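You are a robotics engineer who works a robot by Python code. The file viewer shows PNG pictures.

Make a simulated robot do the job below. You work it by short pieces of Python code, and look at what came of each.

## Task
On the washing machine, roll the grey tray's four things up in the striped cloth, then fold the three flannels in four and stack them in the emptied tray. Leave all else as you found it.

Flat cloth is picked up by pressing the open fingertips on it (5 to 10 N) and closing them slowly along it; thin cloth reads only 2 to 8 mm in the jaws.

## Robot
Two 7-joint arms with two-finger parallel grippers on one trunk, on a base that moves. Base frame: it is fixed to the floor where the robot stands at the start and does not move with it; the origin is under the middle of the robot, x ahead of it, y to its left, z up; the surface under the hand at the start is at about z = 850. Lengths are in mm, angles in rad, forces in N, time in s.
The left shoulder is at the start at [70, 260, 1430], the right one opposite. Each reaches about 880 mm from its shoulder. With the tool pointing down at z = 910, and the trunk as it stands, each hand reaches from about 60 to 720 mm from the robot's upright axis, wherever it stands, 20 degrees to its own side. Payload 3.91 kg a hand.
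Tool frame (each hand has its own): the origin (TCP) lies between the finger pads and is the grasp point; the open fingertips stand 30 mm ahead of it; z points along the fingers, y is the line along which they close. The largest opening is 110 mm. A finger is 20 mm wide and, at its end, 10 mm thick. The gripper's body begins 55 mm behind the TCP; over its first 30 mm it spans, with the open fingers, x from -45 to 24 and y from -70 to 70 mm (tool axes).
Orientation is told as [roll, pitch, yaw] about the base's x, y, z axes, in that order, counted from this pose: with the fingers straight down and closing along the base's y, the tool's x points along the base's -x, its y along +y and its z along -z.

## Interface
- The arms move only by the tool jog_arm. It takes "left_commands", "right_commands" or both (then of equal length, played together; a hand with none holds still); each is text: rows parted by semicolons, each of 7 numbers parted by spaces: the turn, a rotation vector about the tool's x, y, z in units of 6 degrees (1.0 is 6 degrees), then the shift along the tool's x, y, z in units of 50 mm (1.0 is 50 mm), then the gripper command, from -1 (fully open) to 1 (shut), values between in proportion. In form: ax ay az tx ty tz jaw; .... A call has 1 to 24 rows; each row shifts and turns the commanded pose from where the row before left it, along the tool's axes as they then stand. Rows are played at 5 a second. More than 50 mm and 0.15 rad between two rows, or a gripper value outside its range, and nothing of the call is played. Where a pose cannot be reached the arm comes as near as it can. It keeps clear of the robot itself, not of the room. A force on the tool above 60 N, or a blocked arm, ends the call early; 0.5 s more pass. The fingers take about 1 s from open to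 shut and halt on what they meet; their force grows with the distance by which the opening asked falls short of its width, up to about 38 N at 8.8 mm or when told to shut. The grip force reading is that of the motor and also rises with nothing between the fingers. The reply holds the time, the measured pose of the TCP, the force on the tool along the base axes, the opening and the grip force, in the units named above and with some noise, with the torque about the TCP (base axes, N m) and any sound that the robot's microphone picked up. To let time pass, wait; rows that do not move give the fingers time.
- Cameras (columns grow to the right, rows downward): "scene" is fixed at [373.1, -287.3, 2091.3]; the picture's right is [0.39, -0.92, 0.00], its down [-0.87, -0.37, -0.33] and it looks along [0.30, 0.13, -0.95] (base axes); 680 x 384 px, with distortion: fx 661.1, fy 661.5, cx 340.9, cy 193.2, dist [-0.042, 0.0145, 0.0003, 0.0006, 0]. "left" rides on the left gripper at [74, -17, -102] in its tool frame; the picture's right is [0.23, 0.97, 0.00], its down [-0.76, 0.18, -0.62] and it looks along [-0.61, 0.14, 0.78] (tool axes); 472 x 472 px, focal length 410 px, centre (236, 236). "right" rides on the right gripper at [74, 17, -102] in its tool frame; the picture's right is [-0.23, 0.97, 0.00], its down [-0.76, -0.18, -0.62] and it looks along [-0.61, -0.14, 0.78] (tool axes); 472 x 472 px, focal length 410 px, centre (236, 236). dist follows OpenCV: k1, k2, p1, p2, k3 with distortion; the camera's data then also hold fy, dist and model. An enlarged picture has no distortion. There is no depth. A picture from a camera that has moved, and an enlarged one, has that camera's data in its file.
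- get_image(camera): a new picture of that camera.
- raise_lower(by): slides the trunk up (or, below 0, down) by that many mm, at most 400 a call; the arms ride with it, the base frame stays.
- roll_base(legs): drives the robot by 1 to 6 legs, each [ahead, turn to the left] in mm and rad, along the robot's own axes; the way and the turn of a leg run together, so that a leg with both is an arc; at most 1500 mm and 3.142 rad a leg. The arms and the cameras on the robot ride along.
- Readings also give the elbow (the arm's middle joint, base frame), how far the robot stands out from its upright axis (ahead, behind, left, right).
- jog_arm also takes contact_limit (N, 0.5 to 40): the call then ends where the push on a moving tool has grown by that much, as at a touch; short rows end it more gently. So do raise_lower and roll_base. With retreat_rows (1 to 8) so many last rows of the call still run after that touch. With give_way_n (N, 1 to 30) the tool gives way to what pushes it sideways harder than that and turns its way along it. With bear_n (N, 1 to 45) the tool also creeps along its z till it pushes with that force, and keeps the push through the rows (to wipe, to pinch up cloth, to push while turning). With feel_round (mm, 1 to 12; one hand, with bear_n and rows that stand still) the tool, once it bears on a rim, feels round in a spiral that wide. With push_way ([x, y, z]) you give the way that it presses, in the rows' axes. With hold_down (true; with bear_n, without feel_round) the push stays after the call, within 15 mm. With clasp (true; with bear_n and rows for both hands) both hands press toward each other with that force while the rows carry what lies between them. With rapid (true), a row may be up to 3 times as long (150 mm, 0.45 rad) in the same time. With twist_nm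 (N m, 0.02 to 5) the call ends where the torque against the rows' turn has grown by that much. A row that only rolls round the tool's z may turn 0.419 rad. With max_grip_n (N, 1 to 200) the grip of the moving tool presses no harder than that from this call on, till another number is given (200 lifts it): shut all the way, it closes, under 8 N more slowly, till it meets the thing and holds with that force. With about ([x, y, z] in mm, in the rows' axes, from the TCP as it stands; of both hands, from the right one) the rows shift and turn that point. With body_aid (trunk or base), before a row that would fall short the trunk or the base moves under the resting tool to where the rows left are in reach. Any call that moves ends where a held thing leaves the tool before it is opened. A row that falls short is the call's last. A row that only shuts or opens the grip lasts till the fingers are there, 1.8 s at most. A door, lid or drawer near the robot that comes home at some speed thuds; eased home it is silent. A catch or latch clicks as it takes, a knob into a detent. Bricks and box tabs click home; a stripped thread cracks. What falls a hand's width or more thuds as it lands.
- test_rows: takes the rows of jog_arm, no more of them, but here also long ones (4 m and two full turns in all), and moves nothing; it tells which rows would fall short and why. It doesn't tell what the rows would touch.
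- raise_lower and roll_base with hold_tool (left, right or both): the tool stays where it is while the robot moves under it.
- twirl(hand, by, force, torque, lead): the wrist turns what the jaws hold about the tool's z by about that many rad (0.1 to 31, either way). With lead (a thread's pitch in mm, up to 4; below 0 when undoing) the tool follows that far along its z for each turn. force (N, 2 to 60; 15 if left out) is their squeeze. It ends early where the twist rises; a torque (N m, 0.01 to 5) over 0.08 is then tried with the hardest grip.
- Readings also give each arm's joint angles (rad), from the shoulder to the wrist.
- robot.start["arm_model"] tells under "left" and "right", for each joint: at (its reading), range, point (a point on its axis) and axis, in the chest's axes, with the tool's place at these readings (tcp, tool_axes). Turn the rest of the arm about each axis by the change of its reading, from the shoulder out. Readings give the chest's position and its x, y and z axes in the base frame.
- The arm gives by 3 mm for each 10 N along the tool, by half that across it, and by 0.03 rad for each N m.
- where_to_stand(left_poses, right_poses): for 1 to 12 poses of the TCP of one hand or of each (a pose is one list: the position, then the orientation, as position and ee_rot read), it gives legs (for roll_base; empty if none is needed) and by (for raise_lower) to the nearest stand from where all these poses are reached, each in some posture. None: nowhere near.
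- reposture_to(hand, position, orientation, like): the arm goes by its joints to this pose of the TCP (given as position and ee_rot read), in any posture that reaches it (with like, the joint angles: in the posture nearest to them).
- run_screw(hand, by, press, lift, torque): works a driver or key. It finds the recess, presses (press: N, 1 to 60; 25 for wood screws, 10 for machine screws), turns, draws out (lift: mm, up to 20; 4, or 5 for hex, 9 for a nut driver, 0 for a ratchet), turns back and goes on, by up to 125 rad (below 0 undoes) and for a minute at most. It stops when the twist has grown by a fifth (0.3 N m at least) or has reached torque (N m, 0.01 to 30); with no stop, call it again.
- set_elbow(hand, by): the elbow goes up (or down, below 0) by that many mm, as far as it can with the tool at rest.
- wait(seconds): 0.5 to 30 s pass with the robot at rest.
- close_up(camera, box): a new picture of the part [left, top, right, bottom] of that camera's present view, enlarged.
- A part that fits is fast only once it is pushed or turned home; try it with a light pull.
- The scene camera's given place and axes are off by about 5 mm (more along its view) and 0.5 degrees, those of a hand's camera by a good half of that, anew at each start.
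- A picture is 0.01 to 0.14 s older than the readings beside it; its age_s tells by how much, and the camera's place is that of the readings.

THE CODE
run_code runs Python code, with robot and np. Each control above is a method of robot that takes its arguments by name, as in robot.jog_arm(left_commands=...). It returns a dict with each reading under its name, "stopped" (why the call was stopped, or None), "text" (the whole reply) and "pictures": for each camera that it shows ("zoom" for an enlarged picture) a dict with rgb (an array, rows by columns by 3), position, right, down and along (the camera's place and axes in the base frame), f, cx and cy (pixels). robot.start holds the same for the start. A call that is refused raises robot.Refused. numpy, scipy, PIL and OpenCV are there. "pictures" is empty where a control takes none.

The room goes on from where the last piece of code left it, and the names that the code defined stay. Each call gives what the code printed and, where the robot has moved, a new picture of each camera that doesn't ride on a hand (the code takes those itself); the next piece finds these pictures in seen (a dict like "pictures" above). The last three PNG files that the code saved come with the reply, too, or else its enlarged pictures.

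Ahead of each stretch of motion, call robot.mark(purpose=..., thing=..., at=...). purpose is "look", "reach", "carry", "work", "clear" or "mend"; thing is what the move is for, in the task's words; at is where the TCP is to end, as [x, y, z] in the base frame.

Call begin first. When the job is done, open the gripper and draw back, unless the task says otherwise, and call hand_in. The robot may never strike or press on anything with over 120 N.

Request:
begin()

```text
The code runs in /workdir/runs/start0.
clock: 0.0
left_position: [551.9, 187.4, 974.8]
left_ee_rot: [0.0, 0.0, 0.002]
left_ft_force: [0.0, 0.0, 0.0]
left_wrist_torque: [0.0, 0.0, 0.0]
left_grip_width: 110.0
left_grasp_force: 0.1
left_joint angles: [0.421, -0.103, -0.021, 1.459, -0.272, -1.894, 0.323]
left_elbow: [252.0, 221.0, 1099.0]
right_position: [566.7, -318.2, 1057.9]
right_ee_rot: [0.0, 0.002, 0.0]
right_ft_force: [0.0, 0.0, 0.0]
right_wrist_torque: [0.0, 0.0, 0.0]
right_grip_width: 110.0
right_grasp_force: 0.0
right_joint angles: [1.506, 0.623, -1.854, 1.426, -1.246, -0.007, 2.382]
right_elbow: [393.0, -457.0, 1400.0]
trunk travel left (down, up): [-940.0, 0.0]
robot x, y, heading: [-1.8, 4.6, -0.003]
stands out: [620.0, 280.0, 320.0, 540.0]
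chest position: [0.3, -0.1, 1429.9]
chest axes: [[1.0, 0.0, -0.0002], [0.0, 1.0, 0.0001], [0.0002, -0.0001, 1.0]]
at 0 s; pictures: scene
```

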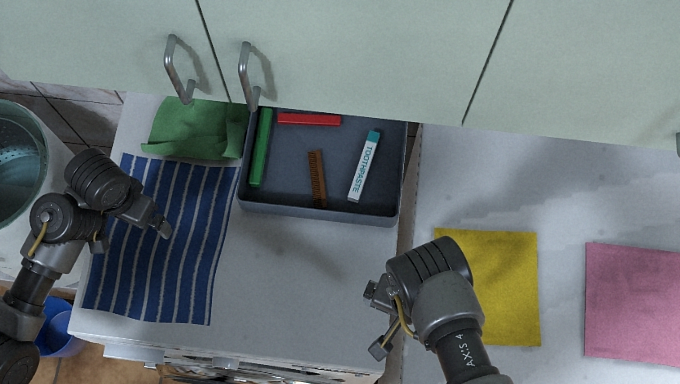

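```python
from PIL import Image
import cv2
print(robot.start.keys())
p=robot.start['pictures']['scene']
print({k:v for k,v in p.items() if k!='rgb'})
print(robot.start['arm_model'])
def save(pic,name,s=1):
    im=Image.fromarray(np.asarray(pic['rgb']).astype(np.uint8))
    if s!=1: im=im.resize((int(im.width*s),int(im.height*s)),Image.LANCZOS)
    im.save(name)
r=robot.get_image(camera='left'); print(r['text']); L0=r['pictures']['left']; save(L0,'l.png',2)
r=robot.get_image(camera='right'); R0=r['pictures']['right']; save(R0,'r.png',2)
save(p,'s.png',2.5)
```

```text
dict_keys(['stopped', 'text', 'clock', 'left_position', 'left_ee_rot', 'left_ft_force', 'left_wrist_torque', 'left_grip_width', 'left_grasp_force', 'left_joint angles', 'left_elbow', 'right_position', 'right_ee_rot', 'right_ft_force', 'right_wrist_torque', 'right_grip_width', 'right_grasp_force', 'right_joint angles', 'right_elbow', 'trunk travel left (down, up)', 'robot x, y, heading', 'stands out', 'chest position', 'chest axes', 'pictures', 'arm_model'])
{'position': array([ 373.1, -287.3, 2091.3]), 'right': array([ 0.3912, -0.9203,  0.    ]), 'down': array([-0.8702, -0.3699, -0.3255]), 'along': array([ 0.2995,  0.1273, -0.9455]), 'f': 661.1, 'cx': 340.9, 'cy': 193.2, 'fy': 661.5, 'dist': array([-0.042 ,  0.0145,  0.0003,  0.0006,  0.    ]), 'model': 'radial', 'age_s': 0.046}
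{'left': {'at': [0.4201, -0.10245, -0.02007, 1.4584, -0.27314, -1.89403, 0.32254], 'range': [[-1.15192, 2.96706], [-0.40143, 2.56563], [-2.56563, 2.56563], [0.03491, 2.51327], [-1.46608, 1.46608], [-2.00713, 2.00713], [-3.00197, 3.00197]], 'point': [[69.7, 187.9, 0.1], [69.7, 260.3, 0.1], [115.8, 248.7, -103.0], [251.6, 221.0, -330.9], [481.8, 210.6, -289.4], [551.6, 187.5, -264.9], [551.6, 187.5, -319.9]], 'axis': [[0.0, -1.0, 0.0001], [0.913, 0.0, 0.408], [-0.4058, 0.1023, 0.9082], [-0.0601, -0.9946, 0.0852], [-0.301, 0.0994, 0.9484], [-0.3146, -0.9492, -0.0003], [0.0004, -0.0005, 1.0]], 'slides': [False, False, False, False, False, False, False], 'tcp': [551.5, 187.6, -454.9], 'tool_axes': [[-1.0, -0.0025, 0.0004], [-0.0025, 1.0, 0.0005], [-0.0004, 0.0005, -1.0]]}, 'right': {'at': [1.50552, 0.62273, -1.85424, 1.42663, -1.24582, -0.00681, 2.38185], 'range': [[-1.15192, 2.96706], [-0.40143, 2.56563], [-2.56563, 2.56563], [0.03491, 2.51327], [-1.46608, 1.46608], [-2.00713, 2.00713], [-3.00197, 3.00197]], 'point': [[69.7, -187.6, 0.1], [69.7, -260.0, 0.1], [161.7, -326.2, -5.9], [393.2, -456.5, -29.7], [566.8, -318.2, -104.1], [566.4, -317.9, -181.6], [566.4, -317.9, -236.6]], 'axis': [[0.0, -1.0, 0.0001], [-0.0651, -0.0001, -0.9979], [0.8106, -0.5833, -0.0528], [0.2253, 0.2272, 0.9474], [0.7245, -0.6892, -0.007], [0.6892, 0.7245, -0.0006], [-0.0006, -0.0002, -1.0]], 'slides': [False, False, False, False, False, False, False], 'tcp': [566.3, -317.9, -371.6], 'tool_axes': [[-1.0, 0.0008, 0.0006], [0.0008, 1.0, -0.0002], [-0.0006, -0.0002, -1.0]]}}
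taken
at 0 s; pictures: l.png, r.png, s.png
```

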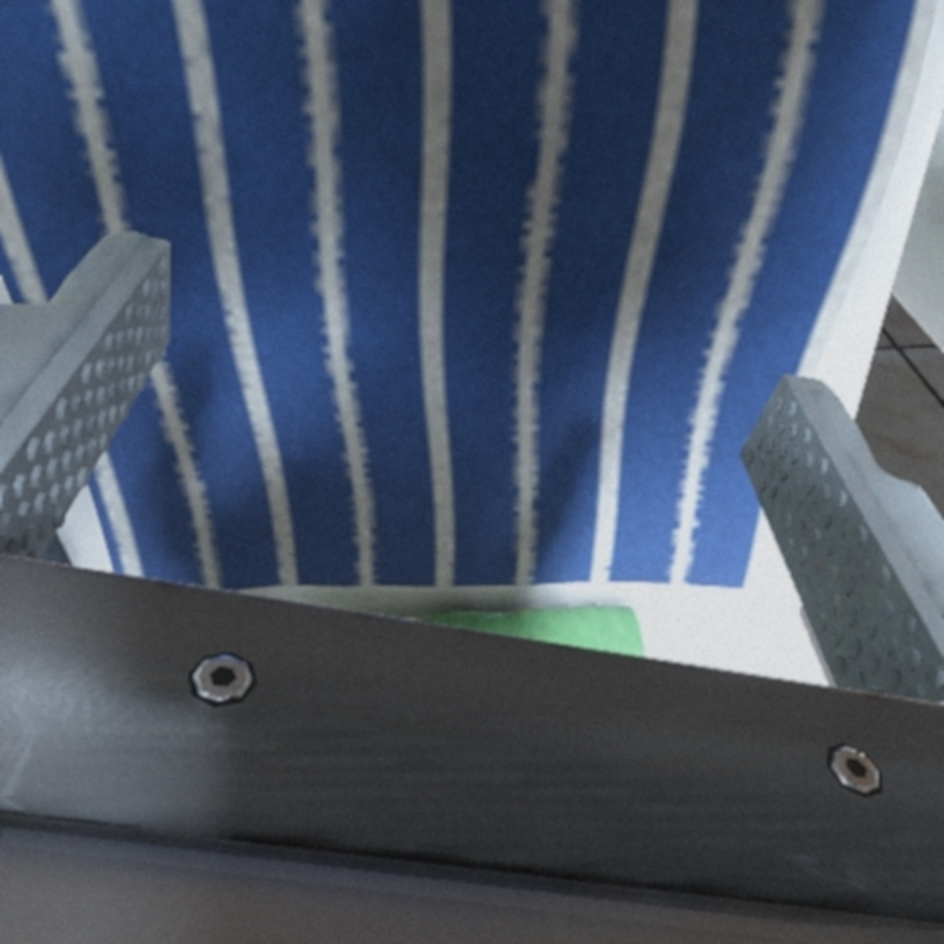

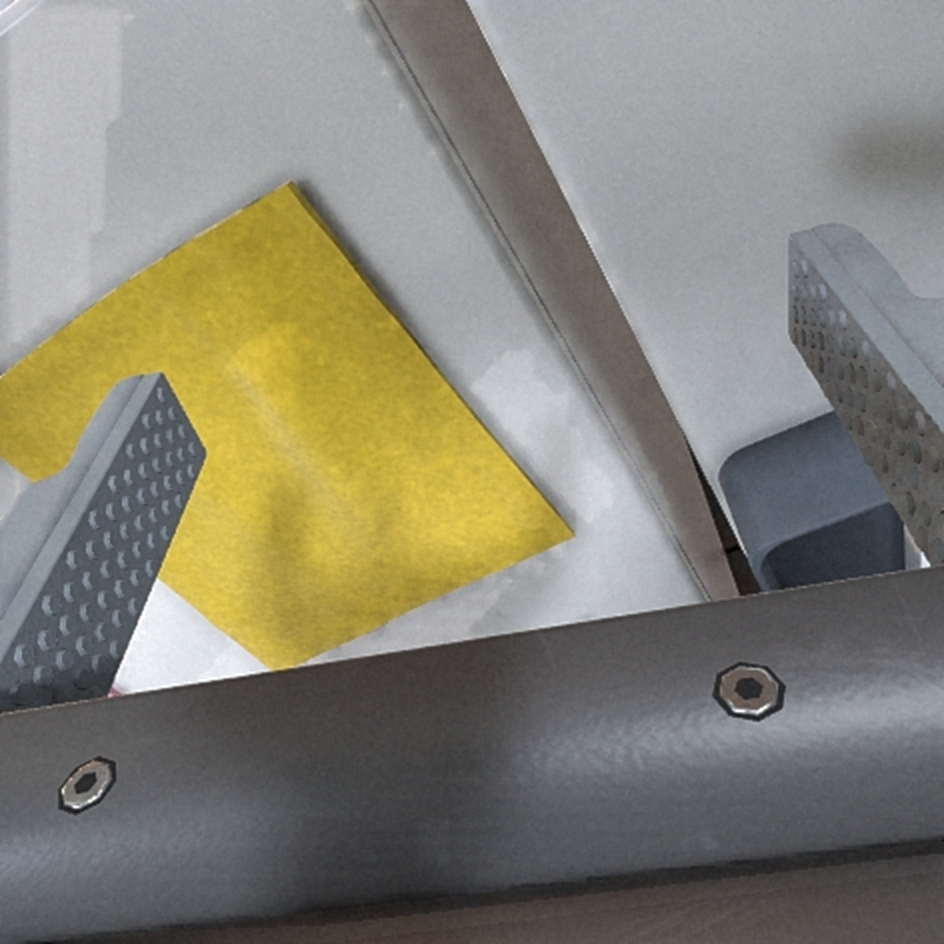

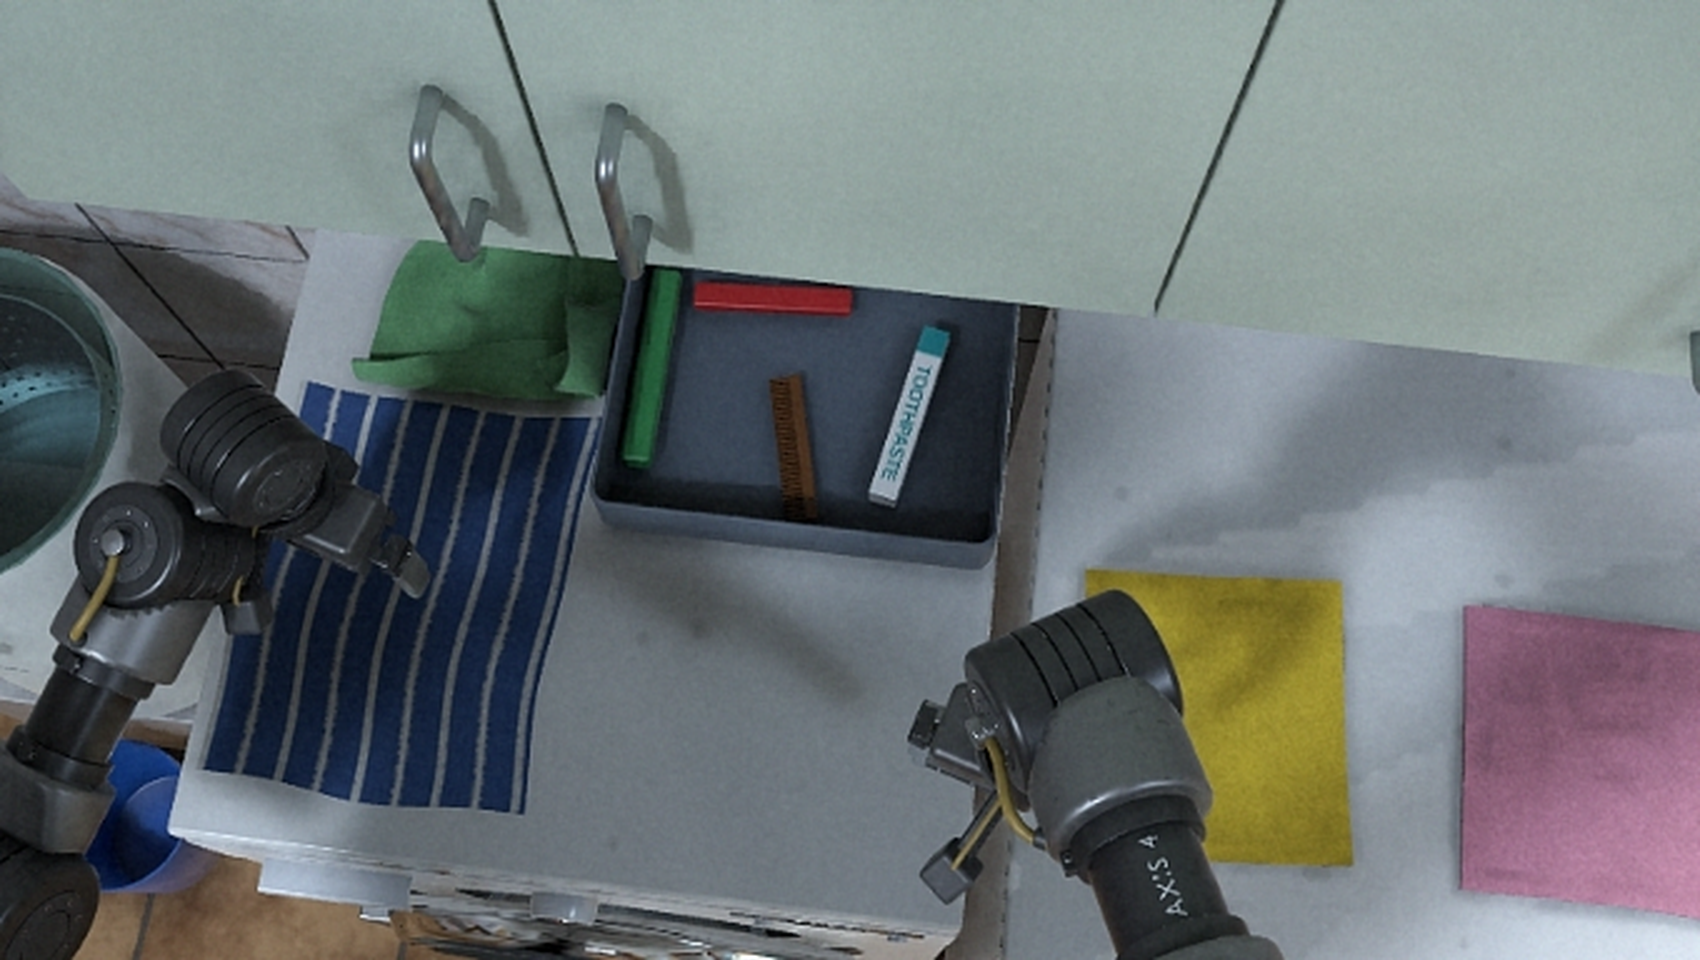

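```python
from scipy.spatial.transform import Rotation as Rot
def ray(pic,u,v):
    f=pic['f']; fy=pic.get('fy',f)
    if pic.get('dist') is not None and np.any(pic['dist']):
        K=np.array([[f,0,pic['cx']],[0,fy,pic['cy']],[0,0,1]])
        x,y=cv2.undistortPoints(np.array([[[u,v]]],float),K,np.array(pic['dist'],float))[0,0]
    else:
        x=(u-pic['cx'])/f; y=(v-pic['cy'])/fy
    d=x*np.array(pic['right'])+y*np.array(pic['down'])+np.array(pic['along'])
    return np.array(pic['position'],float),d/np.linalg.norm(d)
def onz(pic,u,v,z):
    o,d=ray(pic,u,v); return o+d*(z-o[2])/d[2]
def proj(pic,P):
    P=np.atleast_2d(np.array(P,float))-pic['position']
    x=P@pic['right'];y=P@pic['down'];z=P@pic['along']
    x=x/z;y=y/z
    if pic.get('dist') is not None and np.any(pic['dist']):
        k1,k2,p1,p2,k3=pic['dist']; r2=x*x+y*y; k=1+k1*r2+k2*r2**2+k3*r2**3
        x,y=x*k+2*p1*x*y+p2*(r2+2*x*x), y*k+p1*(r2+2*y*y)+2*p2*x*y
    return np.stack([x*pic['f']+pic['cx'],y*pic.get('fy',pic['f'])+pic['cy']],-1)
def tri(*obs):
    A=np.zeros((3,3));b=np.zeros(3);rs=[]
    for pic,u,v in obs:
        o,d=ray(pic,u,v);M=np.eye(3)-np.outer(d,d);A+=M;b+=M@o;rs.append((o,M))
    P=np.linalg.solve(A,b)
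    return P,[float(np.linalg.norm(M@(P-o))) for o,M in rs]
np.set_printoptions(precision=1,suppress=True,linewidth=160)
S0=p
def cu(box,name,cam='scene'):
    r=robot.close_up(camera=cam,box=box); z=r['pictures']['zoom']; save(z,name); return z
Z1=cu([225,90,425,240],'z1.png'); print(Z1['rgb'].shape,{k:v for k,v in Z1.items() if k!='rgb'})
Z2=cu([110,80,270,200],'z2.png')
Z3=cu([50,140,290,384],'z3.png')
for n,(u,v) in dict(cFL=(307,382),cFR=(600,418),cNR=(524,813),cNL=(204,768),mNL=(168,832),mNR=(960,935),mFL=(316,230),trNL=(603,524),trNR=(988,568)).items():
    print(n,onz(S0,u/2.5-.3,v/2.5-.3,850))
print(tri((S0,307/2.5-.3,382/2.5-.3),(L0,742/2-.25,587/2-.25)))
print(tri((S0,1086/2.5-.3,570/2.5-.3),(R0,574/2-.25,537/2-.25)))
print(tri((S0,1340/2.5-.3,581/2.5-.3),(R0,278/2-.25,673/2-.25)))
```

```text
(385, 680, 3) {'position': array([ 373.1, -287.3, 2091.3]), 'right': array([ 0.4, -0.9,  0. ]), 'down': array([-0.9, -0.4, -0.3]), 'along': array([ 0.3,  0.1, -0.9]), 'f': 1693.5, 'cx': 381.0, 'cy': 264.8, 'age_s': 0.046}
cFL [672.8 324.1 850. ]
cFR [738.1  89.5 850. ]
cNR [431.5   4.2 850. ]
cNL [365.6 242.4 850. ]
mNL [313.2 243.3 850. ]
mNR [ 477.2 -327.7  850. ]
mFL [797.3 385.5 850. ]
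trNL [658.3  48.2 850. ]
trNR [ 743.5 -244.4  850. ]
(array([667.7, 314.3, 870.7]), [0.3656289118316319, 0.3656289118314941])
(array([ 763.5, -315. ,  876.2]), [0.10051580035792608, 0.10051580035799713])
(array([ 835.4, -496.6,  868.4]), [2.1416229370317366, 2.141622937031449])
at 0 s; pictures: z1.png, z2.png, z3.png
```

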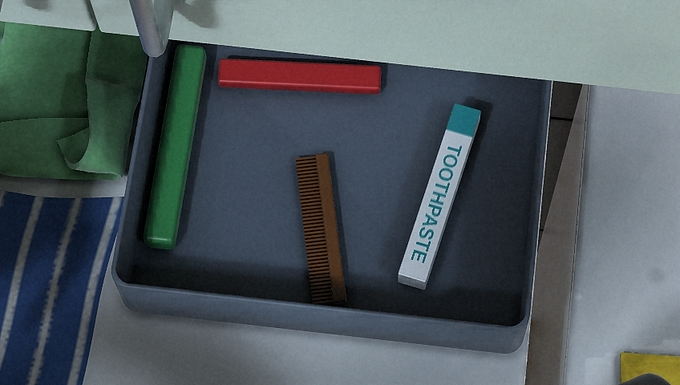

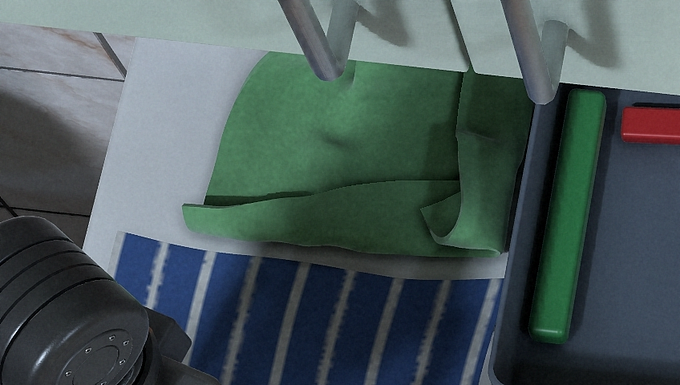

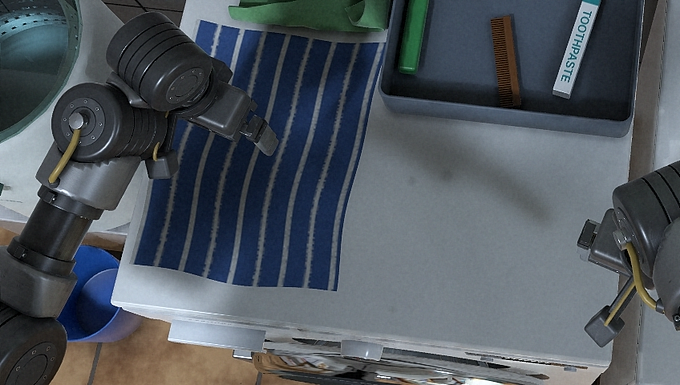

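```python
TH=np.radians(16.2); EU=np.array([np.cos(TH),np.sin(TH),0]); EV=np.array([-np.sin(TH),np.cos(TH),0]); EZ=np.array([0,0,1.])
def B(u,v,z): return u*EU+v*EV+z*EZ
def M(P): P=np.array(P,float); return np.array([P@EU,P@EV,P[2]])
def topview(pic,z,ur,vr,s=1.0,grid=50,name=None):
    us=np.arange(ur[1],ur[0],-1/s); vs=np.arange(vr[1],vr[0],-1/s)
    U,V=np.meshgrid(us,vs,indexing='ij')
    P=U[...,None]*EU+V[...,None]*EV+z*EZ
    uv=proj(pic,P.reshape(-1,3)).reshape(len(us),len(vs),2).astype(np.float32)
    dep=(P-pic['position'])@pic['along']; uv[dep<20]=-10
    im=cv2.remap(np.ascontiguousarray(pic['rgb']).astype(np.uint8),uv[...,0],uv[...,1],cv2.INTER_CUBIC)
    if grid:
        ov=im.copy()
        for u in range(int(np.ceil(ur[0]/grid))*grid,int(ur[1])+1,grid):
            y=int(round((ur[1]-u)*s)); cv2.line(ov,(0,y),(im.shape[1],y),(255,255,0),1); cv2.putText(im,str(u),(2,y-2),0,0.4,(255,60,60),1); cv2.putText(ov,str(u),(2,y-2),0,0.4,(255,60,60),1)
        for v in range(int(np.ceil(vr[0]/grid))*grid,int(vr[1])+1,grid):
            x=int(round((vr[1]-v)*s)); cv2.line(ov,(x,0),(x,im.shape[0]),(255,255,0),1); cv2.putText(im,str(v),(x+2,12),0,0.4,(255,60,60),1); cv2.putText(ov,str(v),(x+2,12),0,0.4,(255,60,60),1)
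        im=cv2.addWeighted(im,0.75,ov,0.25,0)
    if name: Image.fromarray(im).save(name)
    return im
topview(S0,850,(300,950),(-1050,350),1.2,name='t.png')
topview(Z1,855,(600,950),(-480,-80),2.5,name='t1.png')
topview(L0,850,(350,850),(-150,250),2,name='t2.png')
for z in (1350,1400,1450,1500):
    print(z,[M(onz(S0,u/2.5,v/2.5,z)) for u,v in ((80,205),(577,256),(1156,315),(1690,373))])
```

```text
1350 [array([ 633.3,   58.6, 1350. ]), array([ 634., -199., 1350.]), array([ 636.1, -487.7, 1350. ]), array([ 637. , -750.6, 1350. ])]
1400 [array([ 609.3,   29.1, 1400. ]), array([ 610. , -211.2, 1400. ]), array([ 611.9, -480.5, 1400. ]), array([ 612.8, -725.6, 1400. ])]
1450 [array([ 585.4,   -0.5, 1450. ]), array([ 586. , -223.4, 1450. ]), array([ 587.8, -473.2, 1450. ]), array([ 588.6, -700.6, 1450. ])]
1500 [array([ 561.4,  -30.1, 1500. ]), array([ 562. , -235.6, 1500. ]), array([ 563.7, -465.9, 1500. ]), array([ 564.4, -675.6, 1500. ])]
at 0 s; pictures: t.png, t1.png, t2.png
```

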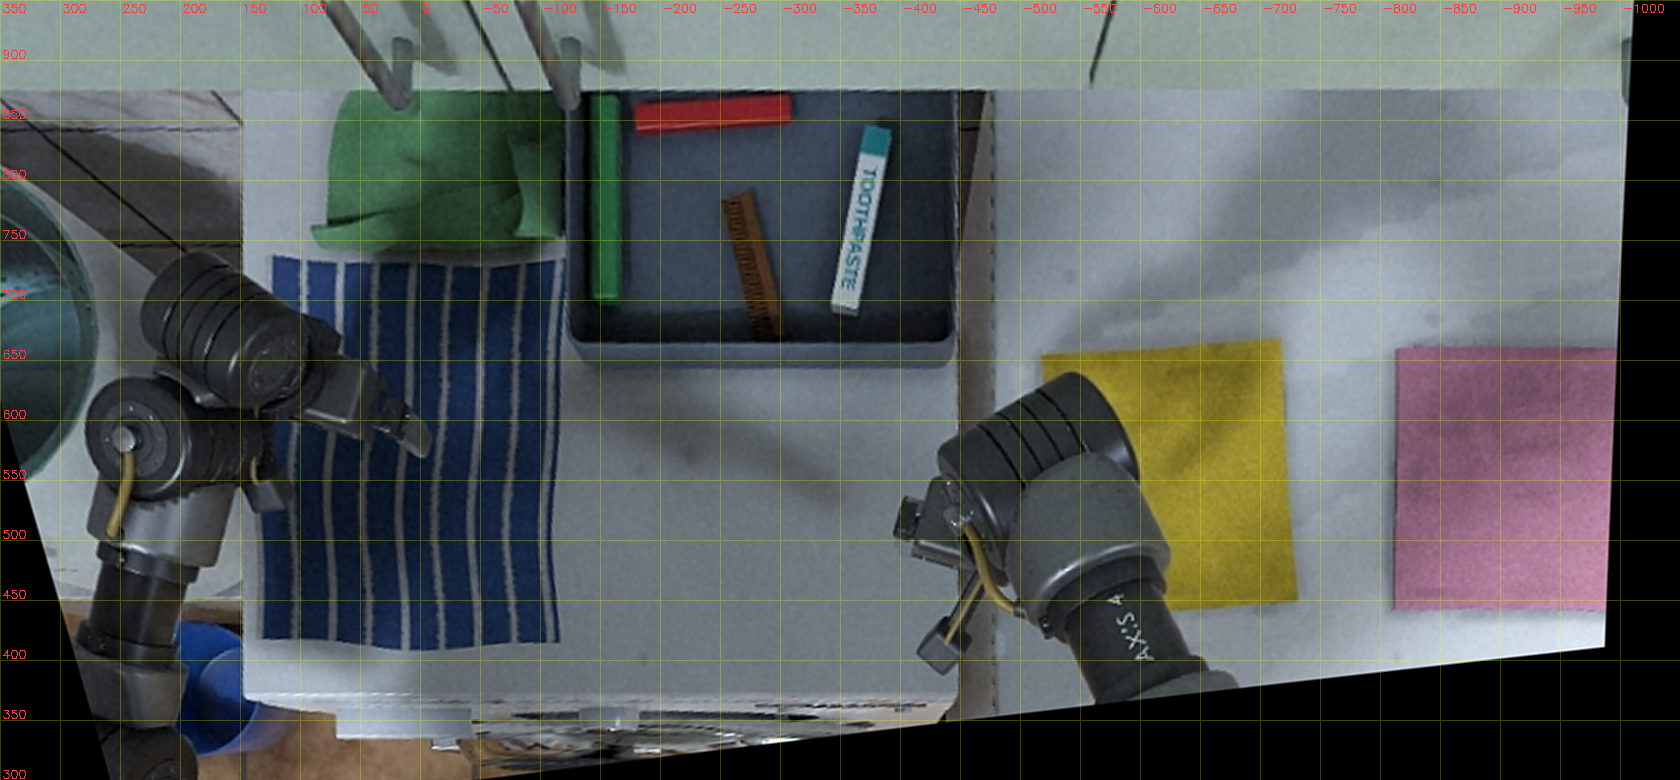

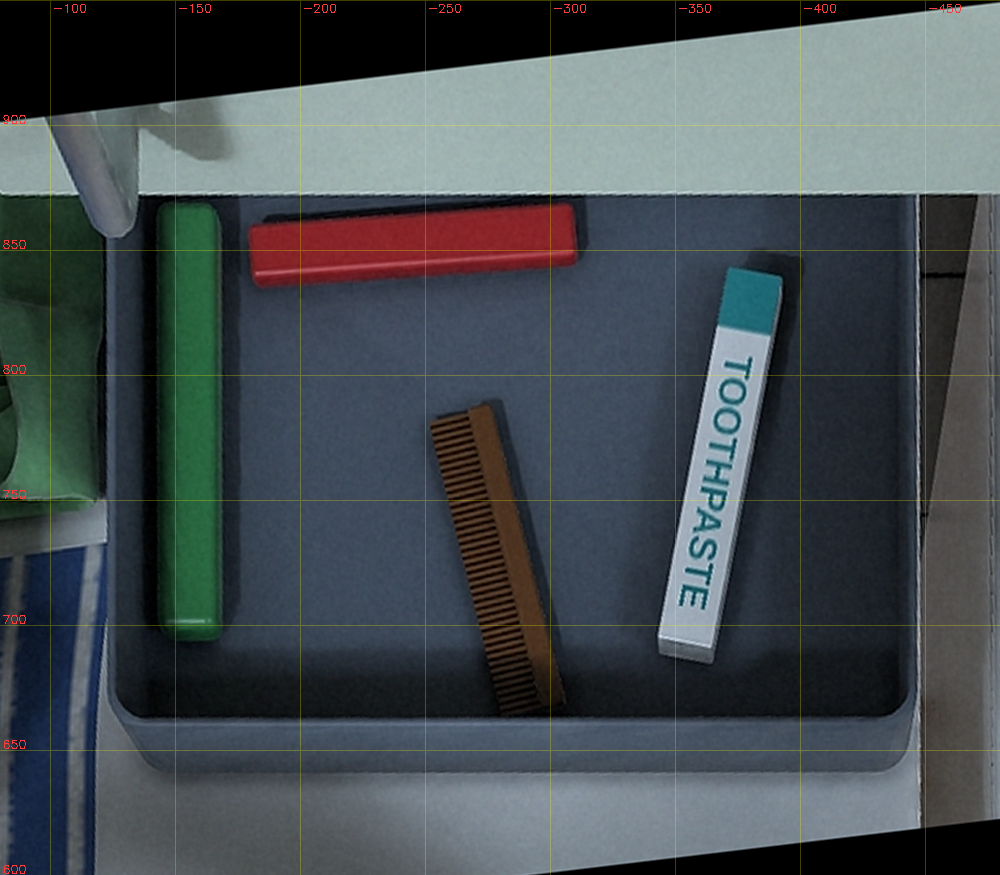

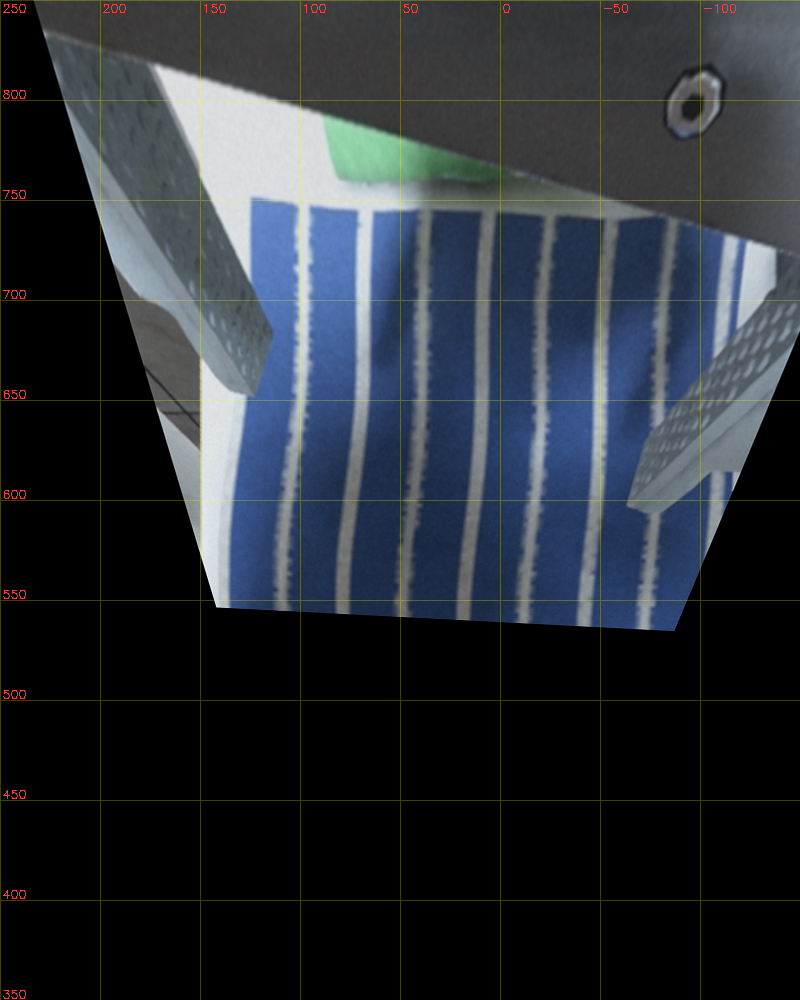

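```python
AM=robot.start['arm_model']
R0T=np.diag([-1.,1,-1])
def rpy2R(r): return Rot.from_euler('xyz',r).as_matrix()@R0T
def R2rpy(R): return Rot.from_matrix(R@R0T.T).as_euler('xyz')
RM=np.stack([EU,EV,EZ],1)
def ori(yaw=0,fw=0,lf=0):
    """machine axes: yaw (deg), then fingers lean to +u by fw, to +v by lf"""
    return RM@Rot.from_euler('x',lf,degrees=True).as_matrix()@Rot.from_euler('y',-fw,degrees=True).as_matrix()@Rot.from_euler('z',yaw,degrees=True).as_matrix()@R0T
def fk(h,q):
    m=AM[h]; R=np.eye(3); t=np.zeros(3); pts=[];ax=[]
    for i in range(7):
        a=np.array(m['axis'][i]);a/=np.linalg.norm(a);p_=np.array(m['point'][i])
        pts.append(R@p_+t); ax.append(R@a)
        Ri=Rot.from_rotvec(a*(q[i]-m['at'][i])).as_matrix()
        t=R@(p_-Ri@p_)+t; R=R@Ri
    return R@np.array(m['tcp'])+t, R@np.array(m['tool_axes']).T, np.array(pts),np.array(ax)
ST=dict(robot.start)
def upd(r):
    for k,v in r.items():
        if k not in('pictures',): ST[k]=v
    return r
def pose(h): return np.array(ST[h+'_position'],float), rpy2R(ST[h+'_ee_rot'])
def lp(P,R): return [float(x) for x in list(P)+list(R2rpy(R))]
for nm,ps in dict(red=[lp(B(845,-245,880),ori(90))],red2=[lp(B(845,-245,880),ori(90,10))],paste=[lp(B(765,-368,880),ori(-10))],
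   all=[lp(B(845,-245,880),ori(90)),lp(B(765,-368,880),ori(-10)),lp(B(775,-157,880),ori(0)),lp(B(600,10,880),ori(90))],far=[lp(B(950,-245,880),ori(90))],far2=[lp(B(1020,-245,880),ori(90))]).items():
    r=robot.where_to_stand(right_poses=ps); print(nm,r['text'])
r=robot.where_to_stand(left_poses=[lp(B(725,85,880),ori(-90)),lp(B(500,85,900),ori(-90))],right_poses=[lp(B(845,-245,880),ori(90)),lp(B(765,-368,880),ori(-10)),lp(B(775,-157,880),ori(0)),lp(B(725,-65,880),ori(90)),lp(B(500,-65,880),ori(90))]); print(r)
for h in('left','right'):
    P,R,pts,ax=fk(h,np.zeros(7)); print(h,P,pts,ax,R)
# cupboard handle posts on candidate planes
for U in (580,610,640,670,700):
    out=[]
    for u,v in ((478,207),(430,92),(642,222),(616,110),(577,256),(1156,315)):
        o,d=ray(S0,u/2.5,v/2.5); out.append(M(o+d*(U-o@EU)/(d@EU))[1:])
    print(U,out)
```

```text
red legs: [[0.0, -1.25], [237.2, 0.0], [0.0, 2.82]]
by: -300.0
red2 legs: [[0.0, 1.047]]
by: -300.0
paste legs: [[0.0, -1.25], [237.2, 0.0], [0.0, 2.297]]
by: -200.0
all legs: [[0.0, 1.047]]
by: -300.0
far legs: None
by: None
far2 legs: None
by: None
{'stopped': None, 'text': 'legs: None\nby: None', 'legs': None, 'by': None, 'pictures': {}}
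left [  69.8  260.3 -877.9] [[  69.7  187.9    0.1]
 [  69.7  260.3    0.1]
 [  69.7  260.3 -113.4]
 [ 100.8  260.3 -378.4]
 [  69.9  260.3 -610.4]
 [  69.8  260.3 -687.9]
 [  69.9  260.3 -742.9]] [[ 0. -1.  0.]
 [ 1. -0.  0.]
 [-0.  0.  1.]
 [-0. -1.  0.]
 [ 1. -0.  0.]
 [-0. -1.  0.]
 [-0.  0.  1.]] [[-1.  0.  0.]
 [ 0.  1. -0.]
 [-0. -0. -1.]]
right [  69.9 -260.1 -877.8] [[  69.7 -187.6    0.1]
 [  69.7 -260.     0.1]
 [  69.7 -260.  -113.4]
 [ 100.8 -260.  -378.3]
 [  69.9 -260.1 -610.3]
 [  69.8 -260.1 -687.8]
 [  69.8 -260.1 -742.8]] [[ 0. -1.  0.]
 [-1. -0. -0.]
 [ 0. -0. -1.]
 [-0. -1.  0.]
 [-1.  0. -0.]
 [-0. -1.  0.]
 [ 0. -0. -1.]] [[-1.  0.  0.]
 [ 0.  1. -0.]
 [-0. -0. -1.]]
580 [array([-191.4, 1498.1]), array([-192.4, 1583.2]), array([-258.9, 1500. ]), array([-259.7, 1583.7]), array([-226.5, 1462.5]), array([-470.9, 1466.1])]
610 [array([-172.7, 1439.1]), array([-173.7, 1532.7]), array([-246.9, 1441.3]), array([-247.8, 1533.3]), array([-211.2, 1400.1]), array([-479.9, 1404. ])]
640 [array([-153.9, 1380.2]), array([-155.1, 1482.2]), array([-234.9, 1382.5]), array([-235.8, 1482.9]), array([-196. , 1337.6]), array([-488.9, 1341.9])]
670 [array([-135.2, 1321.2]), array([-136.5, 1431.7]), array([-222.8, 1323.7]), array([-223.9, 1432.4]), array([-180.7, 1275.1]), array([-498. , 1279.8])]
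700 [array([-116.4, 1262.2]), array([-117.8, 1381.2]), array([-210.8, 1265. ]), array([-211.9, 1382. ]), array([-165.5, 1212.6]), array([-507. , 1217.6])]
at 0 s; pictures: scene
```

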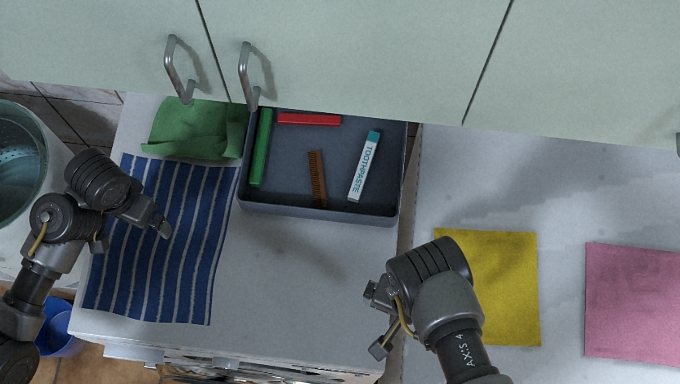

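```python
from scipy.optimize import least_squares
from scipy.interpolate import PchipInterpolator, CubicSpline
def ik(h,P,R,base,cz,q0=None,n=6,seed=0):
    x,y,hd=base; Rb=Rot.from_euler('z',hd).as_matrix(); Pc=Rb.T@(P-np.array([x,y,cz])); Rc=Rb.T@R
    rg=np.array(AM[h]['range']); rs=np.random.RandomState(seed); out=[]
    for k in range(n):
        s=np.array(q0) if (q0 is not None and k==0) else rg[:,0]+(rg[:,1]-rg[:,0])*(0.25+0.5*rs.rand(7))
        s=np.clip(s,rg[:,0]+.04,rg[:,1]-.04); mid=rg.mean(1); hw=(rg[:,1]-rg[:,0])/2
        def f(q):
            p_,r_,_,_=fk(h,q); return np.r_[(p_-Pc),300*Rot.from_matrix(r_@Rc.T).as_rotvec(),1.0*((q-mid)/hw)**3]
        o=least_squares(f,s,bounds=(rg[:,0]+.03,rg[:,1]-.03),max_nfev=60)
        pts=fk(h,o.x)[2]@Rb.T+np.array([x,y,cz])
        out.append((np.linalg.norm(o.fun[:6]),o.cost,o.x,pts))
    out.sort(key=lambda t:t[1]); return out[0]
def show(h,P,R,base,cz,nm='',**k):
    e,c,q,pts=ik(h,P,R,base,cz,**k); print(nm,h,'err %.1f'%e,np.round(q,2).tolist(),'elbow',M(pts[3]),'j5',M(pts[4]))
for hd,cz in ((0.77,1200),):
    b=(0,0,hd)
    for nm,P,R in (('red',B(848,-245,885),ori(90)),('red-',B(848,-245,885),ori(-90)),('redup',B(820,-245,975),ori(90)),('paste',B(762,-366,885),ori(-10)),('green',B(780,-157,885),ori(0)),('comb',B(730,-280,885),ori(13)),('put',B(580,10,885),ori(90)),('put-',B(580,10,885),ori(-90))):
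        show('right',P,R,b,cz,nm,n=3)
b=(0,0,TH)
for cz in (1200,):
  for u in (705,440):
    show('left',B(u,95,882),ori(-90),b,cz,'edge',n=3); show('right',B(u,-75,882),ori(90),b,cz,'edge',n=3)
```

```text
red right err 19.9 [1.55, 0.56, -2.54, 0.35, -1.02, 0.87, 0.56] elbow [ 561.6 -207.1 1168.8] j5 [ 791.1 -195.6 1124.2]
red- right err 0.0 [1.1, 0.54, 0.29, 0.48, -0.4, -1.66, 1.85] elbow [ 541.6 -237.6 1081.3] j5 [ 773.7 -266.  1068.5]
redup right err 3.5 [1.75, 0.58, -2.54, 0.43, -1.29, 0.84, 0.39] elbow [ 561.1 -213.6 1233.9] j5 [ 793.5 -191.5 1216.1]
paste right err 4.2 [0.97, 0.69, 0.87, 0.55, -1.44, -1.98, 1.09] elbow [ 515.8 -315.7 1060.2] j5 [ 722.8 -423.6 1043.1]
green right err 0.0 [1.64, 0.67, -2.08, 0.85, -1.24, 0.35, 2.28] elbow [ 560.6 -239.  1207.3] j5 [ 762.8 -137.  1147.9]
comb right err 0.0 [1.72, 1.03, -2.07, 1.21, -1.24, 0.2, 2.02] elbow [ 520.7 -370.5 1217.5] j5 [ 720.3 -267.9 1150.9]
put right err 0.0 [1.77, 0.57, -2.1, 1.79, -1.13, 0.07, 1.68] elbow [ 559.8 -203.2 1249.2] j5 [ 574.5    9.4 1152.3]
put- right err 49.6 [-1.12, 2.54, 0.69, 1.95, -0.8, 0.11, -1.42] elbow [ 542.3 -232.3 1318.5] j5 [ 566.   -47.6 1176.7]
edge left err 12.7 [1.58, -0.23, -2.54, 0.43, -1.0, 0.84, 0.93] elbow [ 434.   155.6 1178.2] j5 [ 643.4   66.  1123.9]
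edge right err 16.7 [1.58, -0.26, -2.54, 0.43, -0.99, 0.84, 0.97] elbow [ 431.  -145.3 1178.1] j5 [ 637.9  -50.  1124.2]
edge left err 0.0 [1.77, 0.18, -2.06, 1.97, -1.08, 0.01, 1.74] elbow [ 442.5  302.1 1258.8] j5 [ 439.3   95.1 1149.5]
edge right err 0.0 [1.76, 0.13, -2.05, 1.93, -1.08, 0.02, 1.76] elbow [ 444.2 -282.5 1258.3] j5 [ 438.2  -75.3 1149.5]
at 0 s; pictures: none, as the robot has not moved
```

```python
_A={h:dict(ax=np.array([np.array(a)/np.linalg.norm(a) for a in AM[h]['axis']]),pt=np.array(AM[h]['point'],float),at=np.array(AM[h]['at']),tcp=np.array(AM[h]['tcp'],float),R=Rot.from_matrix(np.array(AM[h]['tool_axes']).T).as_matrix(),rg=np.array(AM[h]['range'])) for h in AM}
def skew(a): return np.array([[0,-a[2],a[1]],[a[2],0,-a[0]],[-a[1],a[0],0]])
for h in _A: _A[h]['K']=[skew(a) for a in _A[h]['ax']]; _A[h]['K2']=[k@k for k in _A[h]['K']]
I3=np.eye(3)
def fk(h,q):
    m=_A[h]; R=I3; t=np.zeros(3); pts=np.empty((7,3)); ax=np.empty((7,3)); d=q-m['at']; s=np.sin(d); c=1-np.cos(d)
    for i in range(7):
        p_=m['pt'][i]; pts[i]=R@p_+t; ax[i]=R@m['ax'][i]
        R=R@(I3+s[i]*m['K'][i]+c[i]*m['K2'][i]); t=pts[i]-R@p_
    return R@m['tcp']+t,R@m['R'],pts,ax
def rlog(R):
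    v=np.array([R[2,1]-R[1,2],R[0,2]-R[2,0],R[1,0]-R[0,1]])/2; s=np.linalg.norm(v); c=(np.trace(R)-1)/2
    if s<1e-6: return v if c>0 else Rot.from_matrix(R).as_rotvec()
    return v/s*np.arctan2(s,c)
def newton(h,Pc,Rc,q,fix=None,it=30):
    q=np.array(q,float); rg=_A[h]['rg']
    for k in range(it):
        p_,r_,pts,ax=fk(h,q); e=np.r_[Pc-p_,300*rlog(Rc@r_.T)]
        if np.linalg.norm(e)<0.3: break
        J=np.vstack([np.cross(ax,p_-pts).T,300*ax.T])
        if fix is not None: J[:,fix]=0
        dq=J.T@np.linalg.solve(J@J.T+100*np.eye(6),e); dq*=min(1,0.4/np.abs(dq).max())
        q=q+dq; q[3]=max(q[3],0.26); q[6]=(q[6]+np.pi)%(2*np.pi)-np.pi
    return q,np.linalg.norm(e),pts
def selfmotion(h,P,R,base,cz):
    x,y,hd=base; Rb=Rot.from_euler('z',hd).as_matrix(); o=np.array([x,y,cz]); Pc=Rb.T@(P-o); Rc=Rb.T@R; rg=_A[h]['rg']; out=[]
    q=np.array([1.0,0.3,0,0.9,0,-1.7,0])
    q,e,_=newton(h,Pc,Rc,q,fix=2,it=60)
    for q3 in np.arange(0.3,-2.51,-0.2):
        q=q.copy(); q[2]=q3; q2,e,pts=newton(h,Pc,Rc,q,fix=2)
        mg=np.minimum(q2-rg[:,0],rg[:,1]-q2); ok=e<1
        out.append((q3,ok,mg.min(),int(mg.argmin()),q2,pts@Rb.T+o))
        if ok: q=q2
    return out
def sm(h,P,R,base,cz,nm):
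    o=selfmotion(h,P,R,base,cz)
    print('%-8s'%nm,' '.join('  . ' if not t[1] else (' x%d '%(t[3]+1) if t[2]<0.03 else '%4d'%t[5][3][2]) for t in o))
TG=(('red',B(848,-240,885),ori(90)),('red-',B(848,-240,885),ori(-90)),('redup',B(800,-240,975),ori(90)),('paste',B(762,-366,885),ori(-10)),('pasteup',B(740,-350,975),ori(-10)),('green',B(780,-157,885),ori(0)),('comb',B(730,-280,885),ori(13)),('put',B(580,10,885),ori(90)),('put-',B(580,10,885),ori(-90)),('putup',B(600,-60,975),ori(70)))
for hd,cz in ((0.77,1230),(0.9,1270),(1.047,1300)):
    print(hd,cz)
    for nm,P,R in TG: sm('right',P,R,(0,0,hd),cz,nm)
for cz in (1230,1300):
  print(cz)
  for u in (705,600,440):
    sm('left',B(u,95,882),ori(-90),(0,0,TH),cz,'L%d'%u); sm('right',B(u,-75,882),ori(90),(0,0,TH),cz,'R%d'%u)
```

```text
0.77 1230
red        .    .    .    .    .    .    .    .    .    .    .    .    .    .    . 
red-       .    .    .    .    .    .    .    .    .    .    .    .    .    .    . 
redup     x6   x6   x6   x6    .    .    .    .    .    .    .    .    .    .    . 
paste    1013 1044   .    .    .    .    .    .    .    .    .    .    .    .    . 
pasteup   x6   x6   x6   x6   x6   x6   x6   x6   x6   x6   x6   x6   x6   x6    . 
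green     994 1000 1021   .    .    .    .    .    .    .    .    .    .    .    . 
comb      x6   x6   x6   x6   x6   x6   x6   x6   x6   x6   x6   x6    .    .    . 
put       x6   x6   x6   x6   x6   x6   x6   x6   x6   x6   x6   x6   x6   x6   x6 
put-      x6   x6   x6   x6   x6   x6   x6   x6   x6   x6   x6   x6   x6   x6   x6 
putup     x6   x6   x6   x6   x6   x6   x6   x6   x6   x6   x6   x6   x6   x6   x6 
0.9 1270
red        .    .    .    .    .    .    .    .    .    .    .    .    .    .    . 
red-       .    .    .    .    .    .    .    .    .    .    .    .    .    .    . 
redup     x6   x6   x6   x6   x6    .    .    .    .    .    .    .    .    .    . 
paste      .    .    .    .    .    .    .    .    .    .    .    .    .    .    . 
pasteup   x6   x6   x6   x6   x6   x6   x6   x6   x6   x6   x6   x6   x6    .    . 
green    1008 1024  x5    .    .    .    .    .    .    .    .    .    .    .    . 
comb      x6   x6   x6   x6   x6   x6   x6   x6   x6   x6   x6   x6    .    .    . 
put       x6   x6   x6   x6   x6   x6   x6   x6   x6   x6   x6   x6   x6   x5   x5 
put-      x6   x6   x6   x6   x6   x6   x6   x6   x6   x6   x6   x6   x6   x5   x5 
putup     x6   x6   x6   x6   x6   x6   x6   x6   x6   x6   x6   x6   x6   x6   x6 
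1.047 1300
red        .    .    .    .    .    .    .    .    .    .    .    .    .    .    . 
red-       .    .    .    .    .    .    .    .    .    .    .    .    .    .    . 
redup     x6   x6   x6   x6   x6   x6   x6    .    .    .    .    .    .    .    . 
paste      .    .    .    .    .    .    .    .    .    .    .    .    .    .    . 
pasteup   x6   x6   x6   x6   x6   x6   x6   x6   x6   x6   x6   x6    .    .    . 
green     x5   x5    .    .    .    .    .    .    .    .    .    .    .    .    . 
comb      x6   x6   x6   x6   x6   x6   x6   x6   x6   x6    .    .    .    .    . 
put       x6   x6   x6   x6   x6   x6   x6   x6   x6   x5   x5   x5   x5   x5   x5 
put-      x6   x6   x6   x6   x6   x6   x6   x6   x6   x5   x5   x5   x5   x5   x5 
putup     x6   x6   x6   x6   x6   x6   x6   x6   x6   x6   x6   x6   x5   x5   x5 
1230
L705       .    .  1074   .    .    .    .    .    .    .    .    .    .    .    . 
R705       .    .  1106   .    .    .    .    .    .    .    .    .    .    .    . 
L600      x6   x6   x6   x6   x6   x6   x6   x6   x6   x6   x6   x6   x6   x6    . 
R600      x6   x6   x6   x6   x6   x6   x6   x6   x6   x6   x6   x6    .    .    . 
L440      x6   x6   x6   x6   x6   x6   x6   x6   x6   x6   x6   x6   x6   x6   x5 
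R440      x6   x6   x6   x6   x6   x6   x6   x6   x6   x6   x6   x6   x6   x6   x5 
1300
L705       .    .    .    .    .    .    .    .    .    .    .    .    .    .    . 
R705       .    .    .    .    .    .    .    .    .    .    .    .    .    .    . 
L600       .  1034 1017 1014 1026   .    .    .    .    .    .    .    .    .    . 
R600       .  1048 1024 1019 1030   .    .    .    .    .    .    .    .    .    . 
L440      x6   x6   x6   x6   x6   x6   x6   x6   x6   x6   x6   x6   x6   x5   x5 
R440      x6   x6   x6   x6   x6   x6   x6   x6   x6   x6   x6   x6   x6   x5   x5
at 0 s; pictures: none, as the robot has not moved
```

```python
def jac(h,q):
    p_,r_,pts,ax=fk(h,q); return p_,r_,pts,np.vstack([np.cross(ax,p_-pts).T,300*ax.T])
def solve(h,Pc,Rc,q,it=60,clip=True,lam=100):
    rg=_A[h]['rg']; q=np.array(q,float)
    for k in range(it):
        p_,r_,pts,J=jac(h,q); e=np.r_[Pc-p_,300*rlog(Rc@r_.T)]
        if np.linalg.norm(e)<0.3: break
        dq=J.T@np.linalg.solve(J@J.T+lam*np.eye(6),e)
        if clip:
            bad=((q<=rg[:,0]+.021)&(dq<0))|((q>=rg[:,1]-.021)&(dq>0))
            if bad.any():
                J=J.copy(); J[:,bad]=0; dq=J.T@np.linalg.solve(J@J.T+lam*np.eye(6),e)
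        dq*=min(1,0.4/max(1e-9,np.abs(dq).max())); q=q+dq
        if clip: q=np.clip(q,rg[:,0]+.02,rg[:,1]-.02)
    return q,np.linalg.norm(e),pts
def branches(h,P,R,base,cz,n=14):
    x,y,hd=base; Rb=Rot.from_euler('z',hd).as_matrix(); o=np.array([x,y,cz]); Pc=Rb.T@(P-o); Rc=Rb.T@R; rg=_A[h]['rg']; rs=np.random.RandomState(1); br=[]
    seeds=[[.9,.3,0,1,-.2,-1.7,a] for a in(-1.5,0,1.5)]+[[1.5,.6,-1.9,1.3,-1.2,0,a] for a in(-1.5,0.5,2)]+[[1.2,.3,-1,1.3,-1.2,-1,a] for a in(-1.5,0.5,2)]+[[1.5,.3,-2.4,1,-1,1,a] for a in(-1.5,0.5,2)]+[[.9,.6,1,1,1,-1,a] for a in(-1.5,1.5)]
    for s in seeds:
        q,e,pts=solve(h,Pc,Rc,s)
        if e>1 or any(np.min(np.linalg.norm(b[0]-q,axis=1))<0.2 for b in br): continue
        Q=[q];E=[pts[3]]
        for sg in(1,-1):
            qq=q.copy(); pv=None
            for k in range(80):
                nv=np.linalg.svd(jac(h,qq)[3])[2][-1]
                if pv is None:
                    if sg==1: n0=nv
                    nv=n0*sg
                elif nv@pv<0: nv=-nv
                pv=nv; qq,e,pts=solve(h,Pc,Rc,qq+0.12*nv,clip=False,it=8,lam=10)
                if e>1 or (qq<rg[:,0]+.01).any() or (qq>rg[:,1]-.01).any(): break
                if sg==1: Q.append(qq);E.append(pts[3])
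                else: Q.insert(0,qq);E.insert(0,pts[3])
        br.append((np.array(Q),np.array(E)@Rb.T+o))
    return br
def sm(h,P,R,base,cz,nm):
    rg=_A[h]['rg']; s=''
    for Q,E in branches(h,P,R,base,cz):
        mg=np.minimum(Q-rg[:,0],rg[:,1]-Q).min(1)
        s+=' | q6 %.1f..%.1f ez %d..%d mg %.2f'%(Q[:,5].min(),Q[:,5].max(),E[:,2].min(),E[:,2].max(),mg.max())
    print('%-8s'%nm,s)
for hd,cz in ((0.77,1230),(0.9,1270),(1.047,1200),(1.047,1300)):
    print(hd,cz)
    for nm,P,R in TG: sm('right',P,R,(0,0,hd),cz,nm)
for cz in (1200,1260):
  print(cz)
  for u in (705,600,440):
    sm('left',B(u,95,882),ori(-90),(0,0,TH),cz,'L%d'%u); sm('right',B(u,-75,882),ori(90),(0,0,TH),cz,'R%d'%u)
```

```text
0.77 1230
red       | q6 -1.6..-1.4 ez 1097..1164 mg 0.41
red-      | q6 -1.6..-1.4 ez 1096..1168 mg 0.42
redup     | q6 0.4..0.7 ez 1251..1290 mg 0.20 | q6 0.4..0.8 ez 1252..1320 mg 0.31
paste     | q6 -1.9..-1.7 ez 998..1092 mg 0.12 | q6 -0.0..0.6 ez 1183..1244 mg 0.34
pasteup   | q6 0.2..0.4 ez 1263..1303 mg 0.19
green     | q6 -2.0..-1.9 ez 994..1071 mg 0.07 | q6 -0.0..0.5 ez 1183..1251 mg 0.35
comb      | q6 -0.1..0.4 ez 1185..1272 mg 0.36
put       | q6 -0.1..0.1 ez 1184..1320 mg 0.39 | q6 0.1..0.1 ez 1324..1324 mg 0.02
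put-      | q6 -0.1..0.1 ez 1182..1319 mg 0.38 | q6 0.1..0.1 ez 1324..1324 mg 0.02
putup     | q6 0.1..0.2 ez 1268..1379 mg 0.33 | q6 0.2..0.3 ez 1349..1408 mg 0.11
0.9 1270
red       | q6 -1.6..-1.3 ez 1088..1177 mg 0.46
red-      | q6 -1.6..-1.3 ez 1088..1184 mg 0.45
redup     | q6 0.1..0.5 ez 1266..1318 mg 0.26 | q6 0.2..0.7 ez 1269..1359 mg 0.39
paste     | q6 -1.9..-1.6 ez 1016..1102 mg 0.18 | q6 -0.2..0.5 ez 1186..1264 mg 0.40
pasteup   | q6 0.1..0.3 ez 1268..1309 mg 0.19
green     | q6 -2.0..-1.9 ez 1003..1057 mg 0.10 | q6 -0.2..0.4 ez 1186..1279 mg 0.40
comb      | q6 -0.2..0.3 ez 1188..1284 mg 0.41
put       | q6 -0.2..-0.0 ez 1185..1326 mg 0.41 | q6 -0.1..0.0 ez 1289..1336 mg 0.11
put-      | q6 -0.2..-0.0 ez 1190..1320 mg 0.40 | q6 -0.1..0.0 ez 1289..1336 mg 0.11
putup     | q6 -0.0..0.1 ez 1272..1375 mg 0.30 | q6 -0.0..0.1 ez 1273..1429 mg 0.23
1.047 1200
red       | q6 -1.9..-1.2 ez 1001..1159 mg 0.25 | q6 0.6..0.9 ez 1137..1208 mg 0.24 | q6 0.6..0.8 ez 1151..1243 mg 0.30
red-      | q6 0.6..0.9 ez 1136..1208 mg 0.23 | q6 -1.9..-1.1 ez 1001..1164 mg 0.24
redup     | q6 0.3..0.3 ez 1260..1266 mg 0.07 | q6 0.3..0.8 ez 1259..1366 mg 0.50
paste     | q6 0.6..0.6 ez 1277..1283 mg 0.03 | q6 0.0..0.2 ez 1179..1207 mg 0.15
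pasteup   | q6 0.2..0.7 ez 1261..1385 mg 0.56 | q6 0.5..0.6 ez 1314..1351 mg 0.15
green     | q6 0.0..0.3 ez 1184..1250 mg 0.28
comb      | q6 -0.0..0.1 ez 1180..1204 mg 0.12 | q6 0.4..0.5 ez 1304..1338 mg 0.20
put       | q6 -0.1..-0.0 ez 1183..1296 mg 0.32 | q6 -0.1..0.0 ez 1185..1346 mg 0.24
put-      | q6 -0.1..-0.0 ez 1184..1285 mg 0.32 | q6 -0.1..0.0 ez 1185..1346 mg 0.24
putup     | q6 0.1..0.2 ez 1267..1307 mg 0.16 | q6 0.1..0.2 ez 1266..1451 mg 0.35
1.047 1300
red       | q6 -1.6..-1.1 ez 1087..1199 mg 0.49 | q6 0.8..1.0 ez 1172..1231 mg 0.21
red-      | q6 0.8..1.0 ez 1171..1230 mg 0.21 | q6 -1.6..-1.1 ez 1088..1199 mg 0.48
redup     | q6 0.0..0.4 ez 1270..1325 mg 0.27 | q6 0.0..0.6 ez 1273..1386 mg 0.43
paste     | q6 -1.8..-1.3 ez 1032..1134 mg 0.26 | q6 -0.5..0.5 ez 1181..1281 mg 0.51
pasteup   | q6 0.5..0.5 ez 1382..1382 mg 0.02 | q6 0.1..0.1 ez 1291..1292 mg 0.13
green     | q6 -2.0..-1.9 ez 1010..1060 mg 0.13 | q6 -0.3..0.3 ez 1188..1295 mg 0.46
comb      | q6 -2.0..-1.9 ez 990..1004 mg 0.06 | q6 -0.3..0.2 ez 1187..1292 mg 0.49 | q6 0.3..0.3 ez 1328..1334 mg 0.04
put       | q6 -0.3..-0.1 ez 1190..1322 mg 0.42 | q6 -0.3..-0.1 ez 1191..1343 mg 0.24
put-      | q6 -0.3..-0.1 ez 1184..1326 mg 0.44 | q6 -0.3..-0.1 ez 1192..1344 mg 0.24
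putup     | q6 -0.1..-0.0 ez 1278..1365 mg 0.30 | q6 -0.1..0.0 ez 1276..1450 mg 0.37
1200
L705      | q6 -1.8..-1.4 ez 1044..1154 mg 0.24
R705      | q6 -1.7..-1.4 ez 1055..1148 mg 0.21
L600      | q6 0.0..0.5 ez 1178..1288 mg 0.37
R600      | q6 0.0..0.5 ez 1177..1284 mg 0.37
L440      | q6 -0.1..0.1 ez 1181..1349 mg 0.42
R440      | q6 -0.1..0.1 ez 1180..1348 mg 0.43
1260
L705      | q6 -1.6..-1.3 ez 1106..1177 mg 0.22
R705      | q6 -1.5..-1.3 ez 1126..1179 mg 0.17
L600      | q6 -2.0..-2.0 ez 981..990 mg 0.04 | q6 -0.2..0.4 ez 1182..1294 mg 0.40
R600      | q6 -2.0..-2.0 ez 986..1002 mg 0.06 | q6 -0.2..0.4 ez 1182..1290 mg 0.39
L440      | q6 -0.2..-0.0 ez 1182..1339 mg 0.42
R440      | q6 -0.2..0.0 ez 1182..1348 mg 0.42
at 0 s; pictures: none, as the robot has not moved
```

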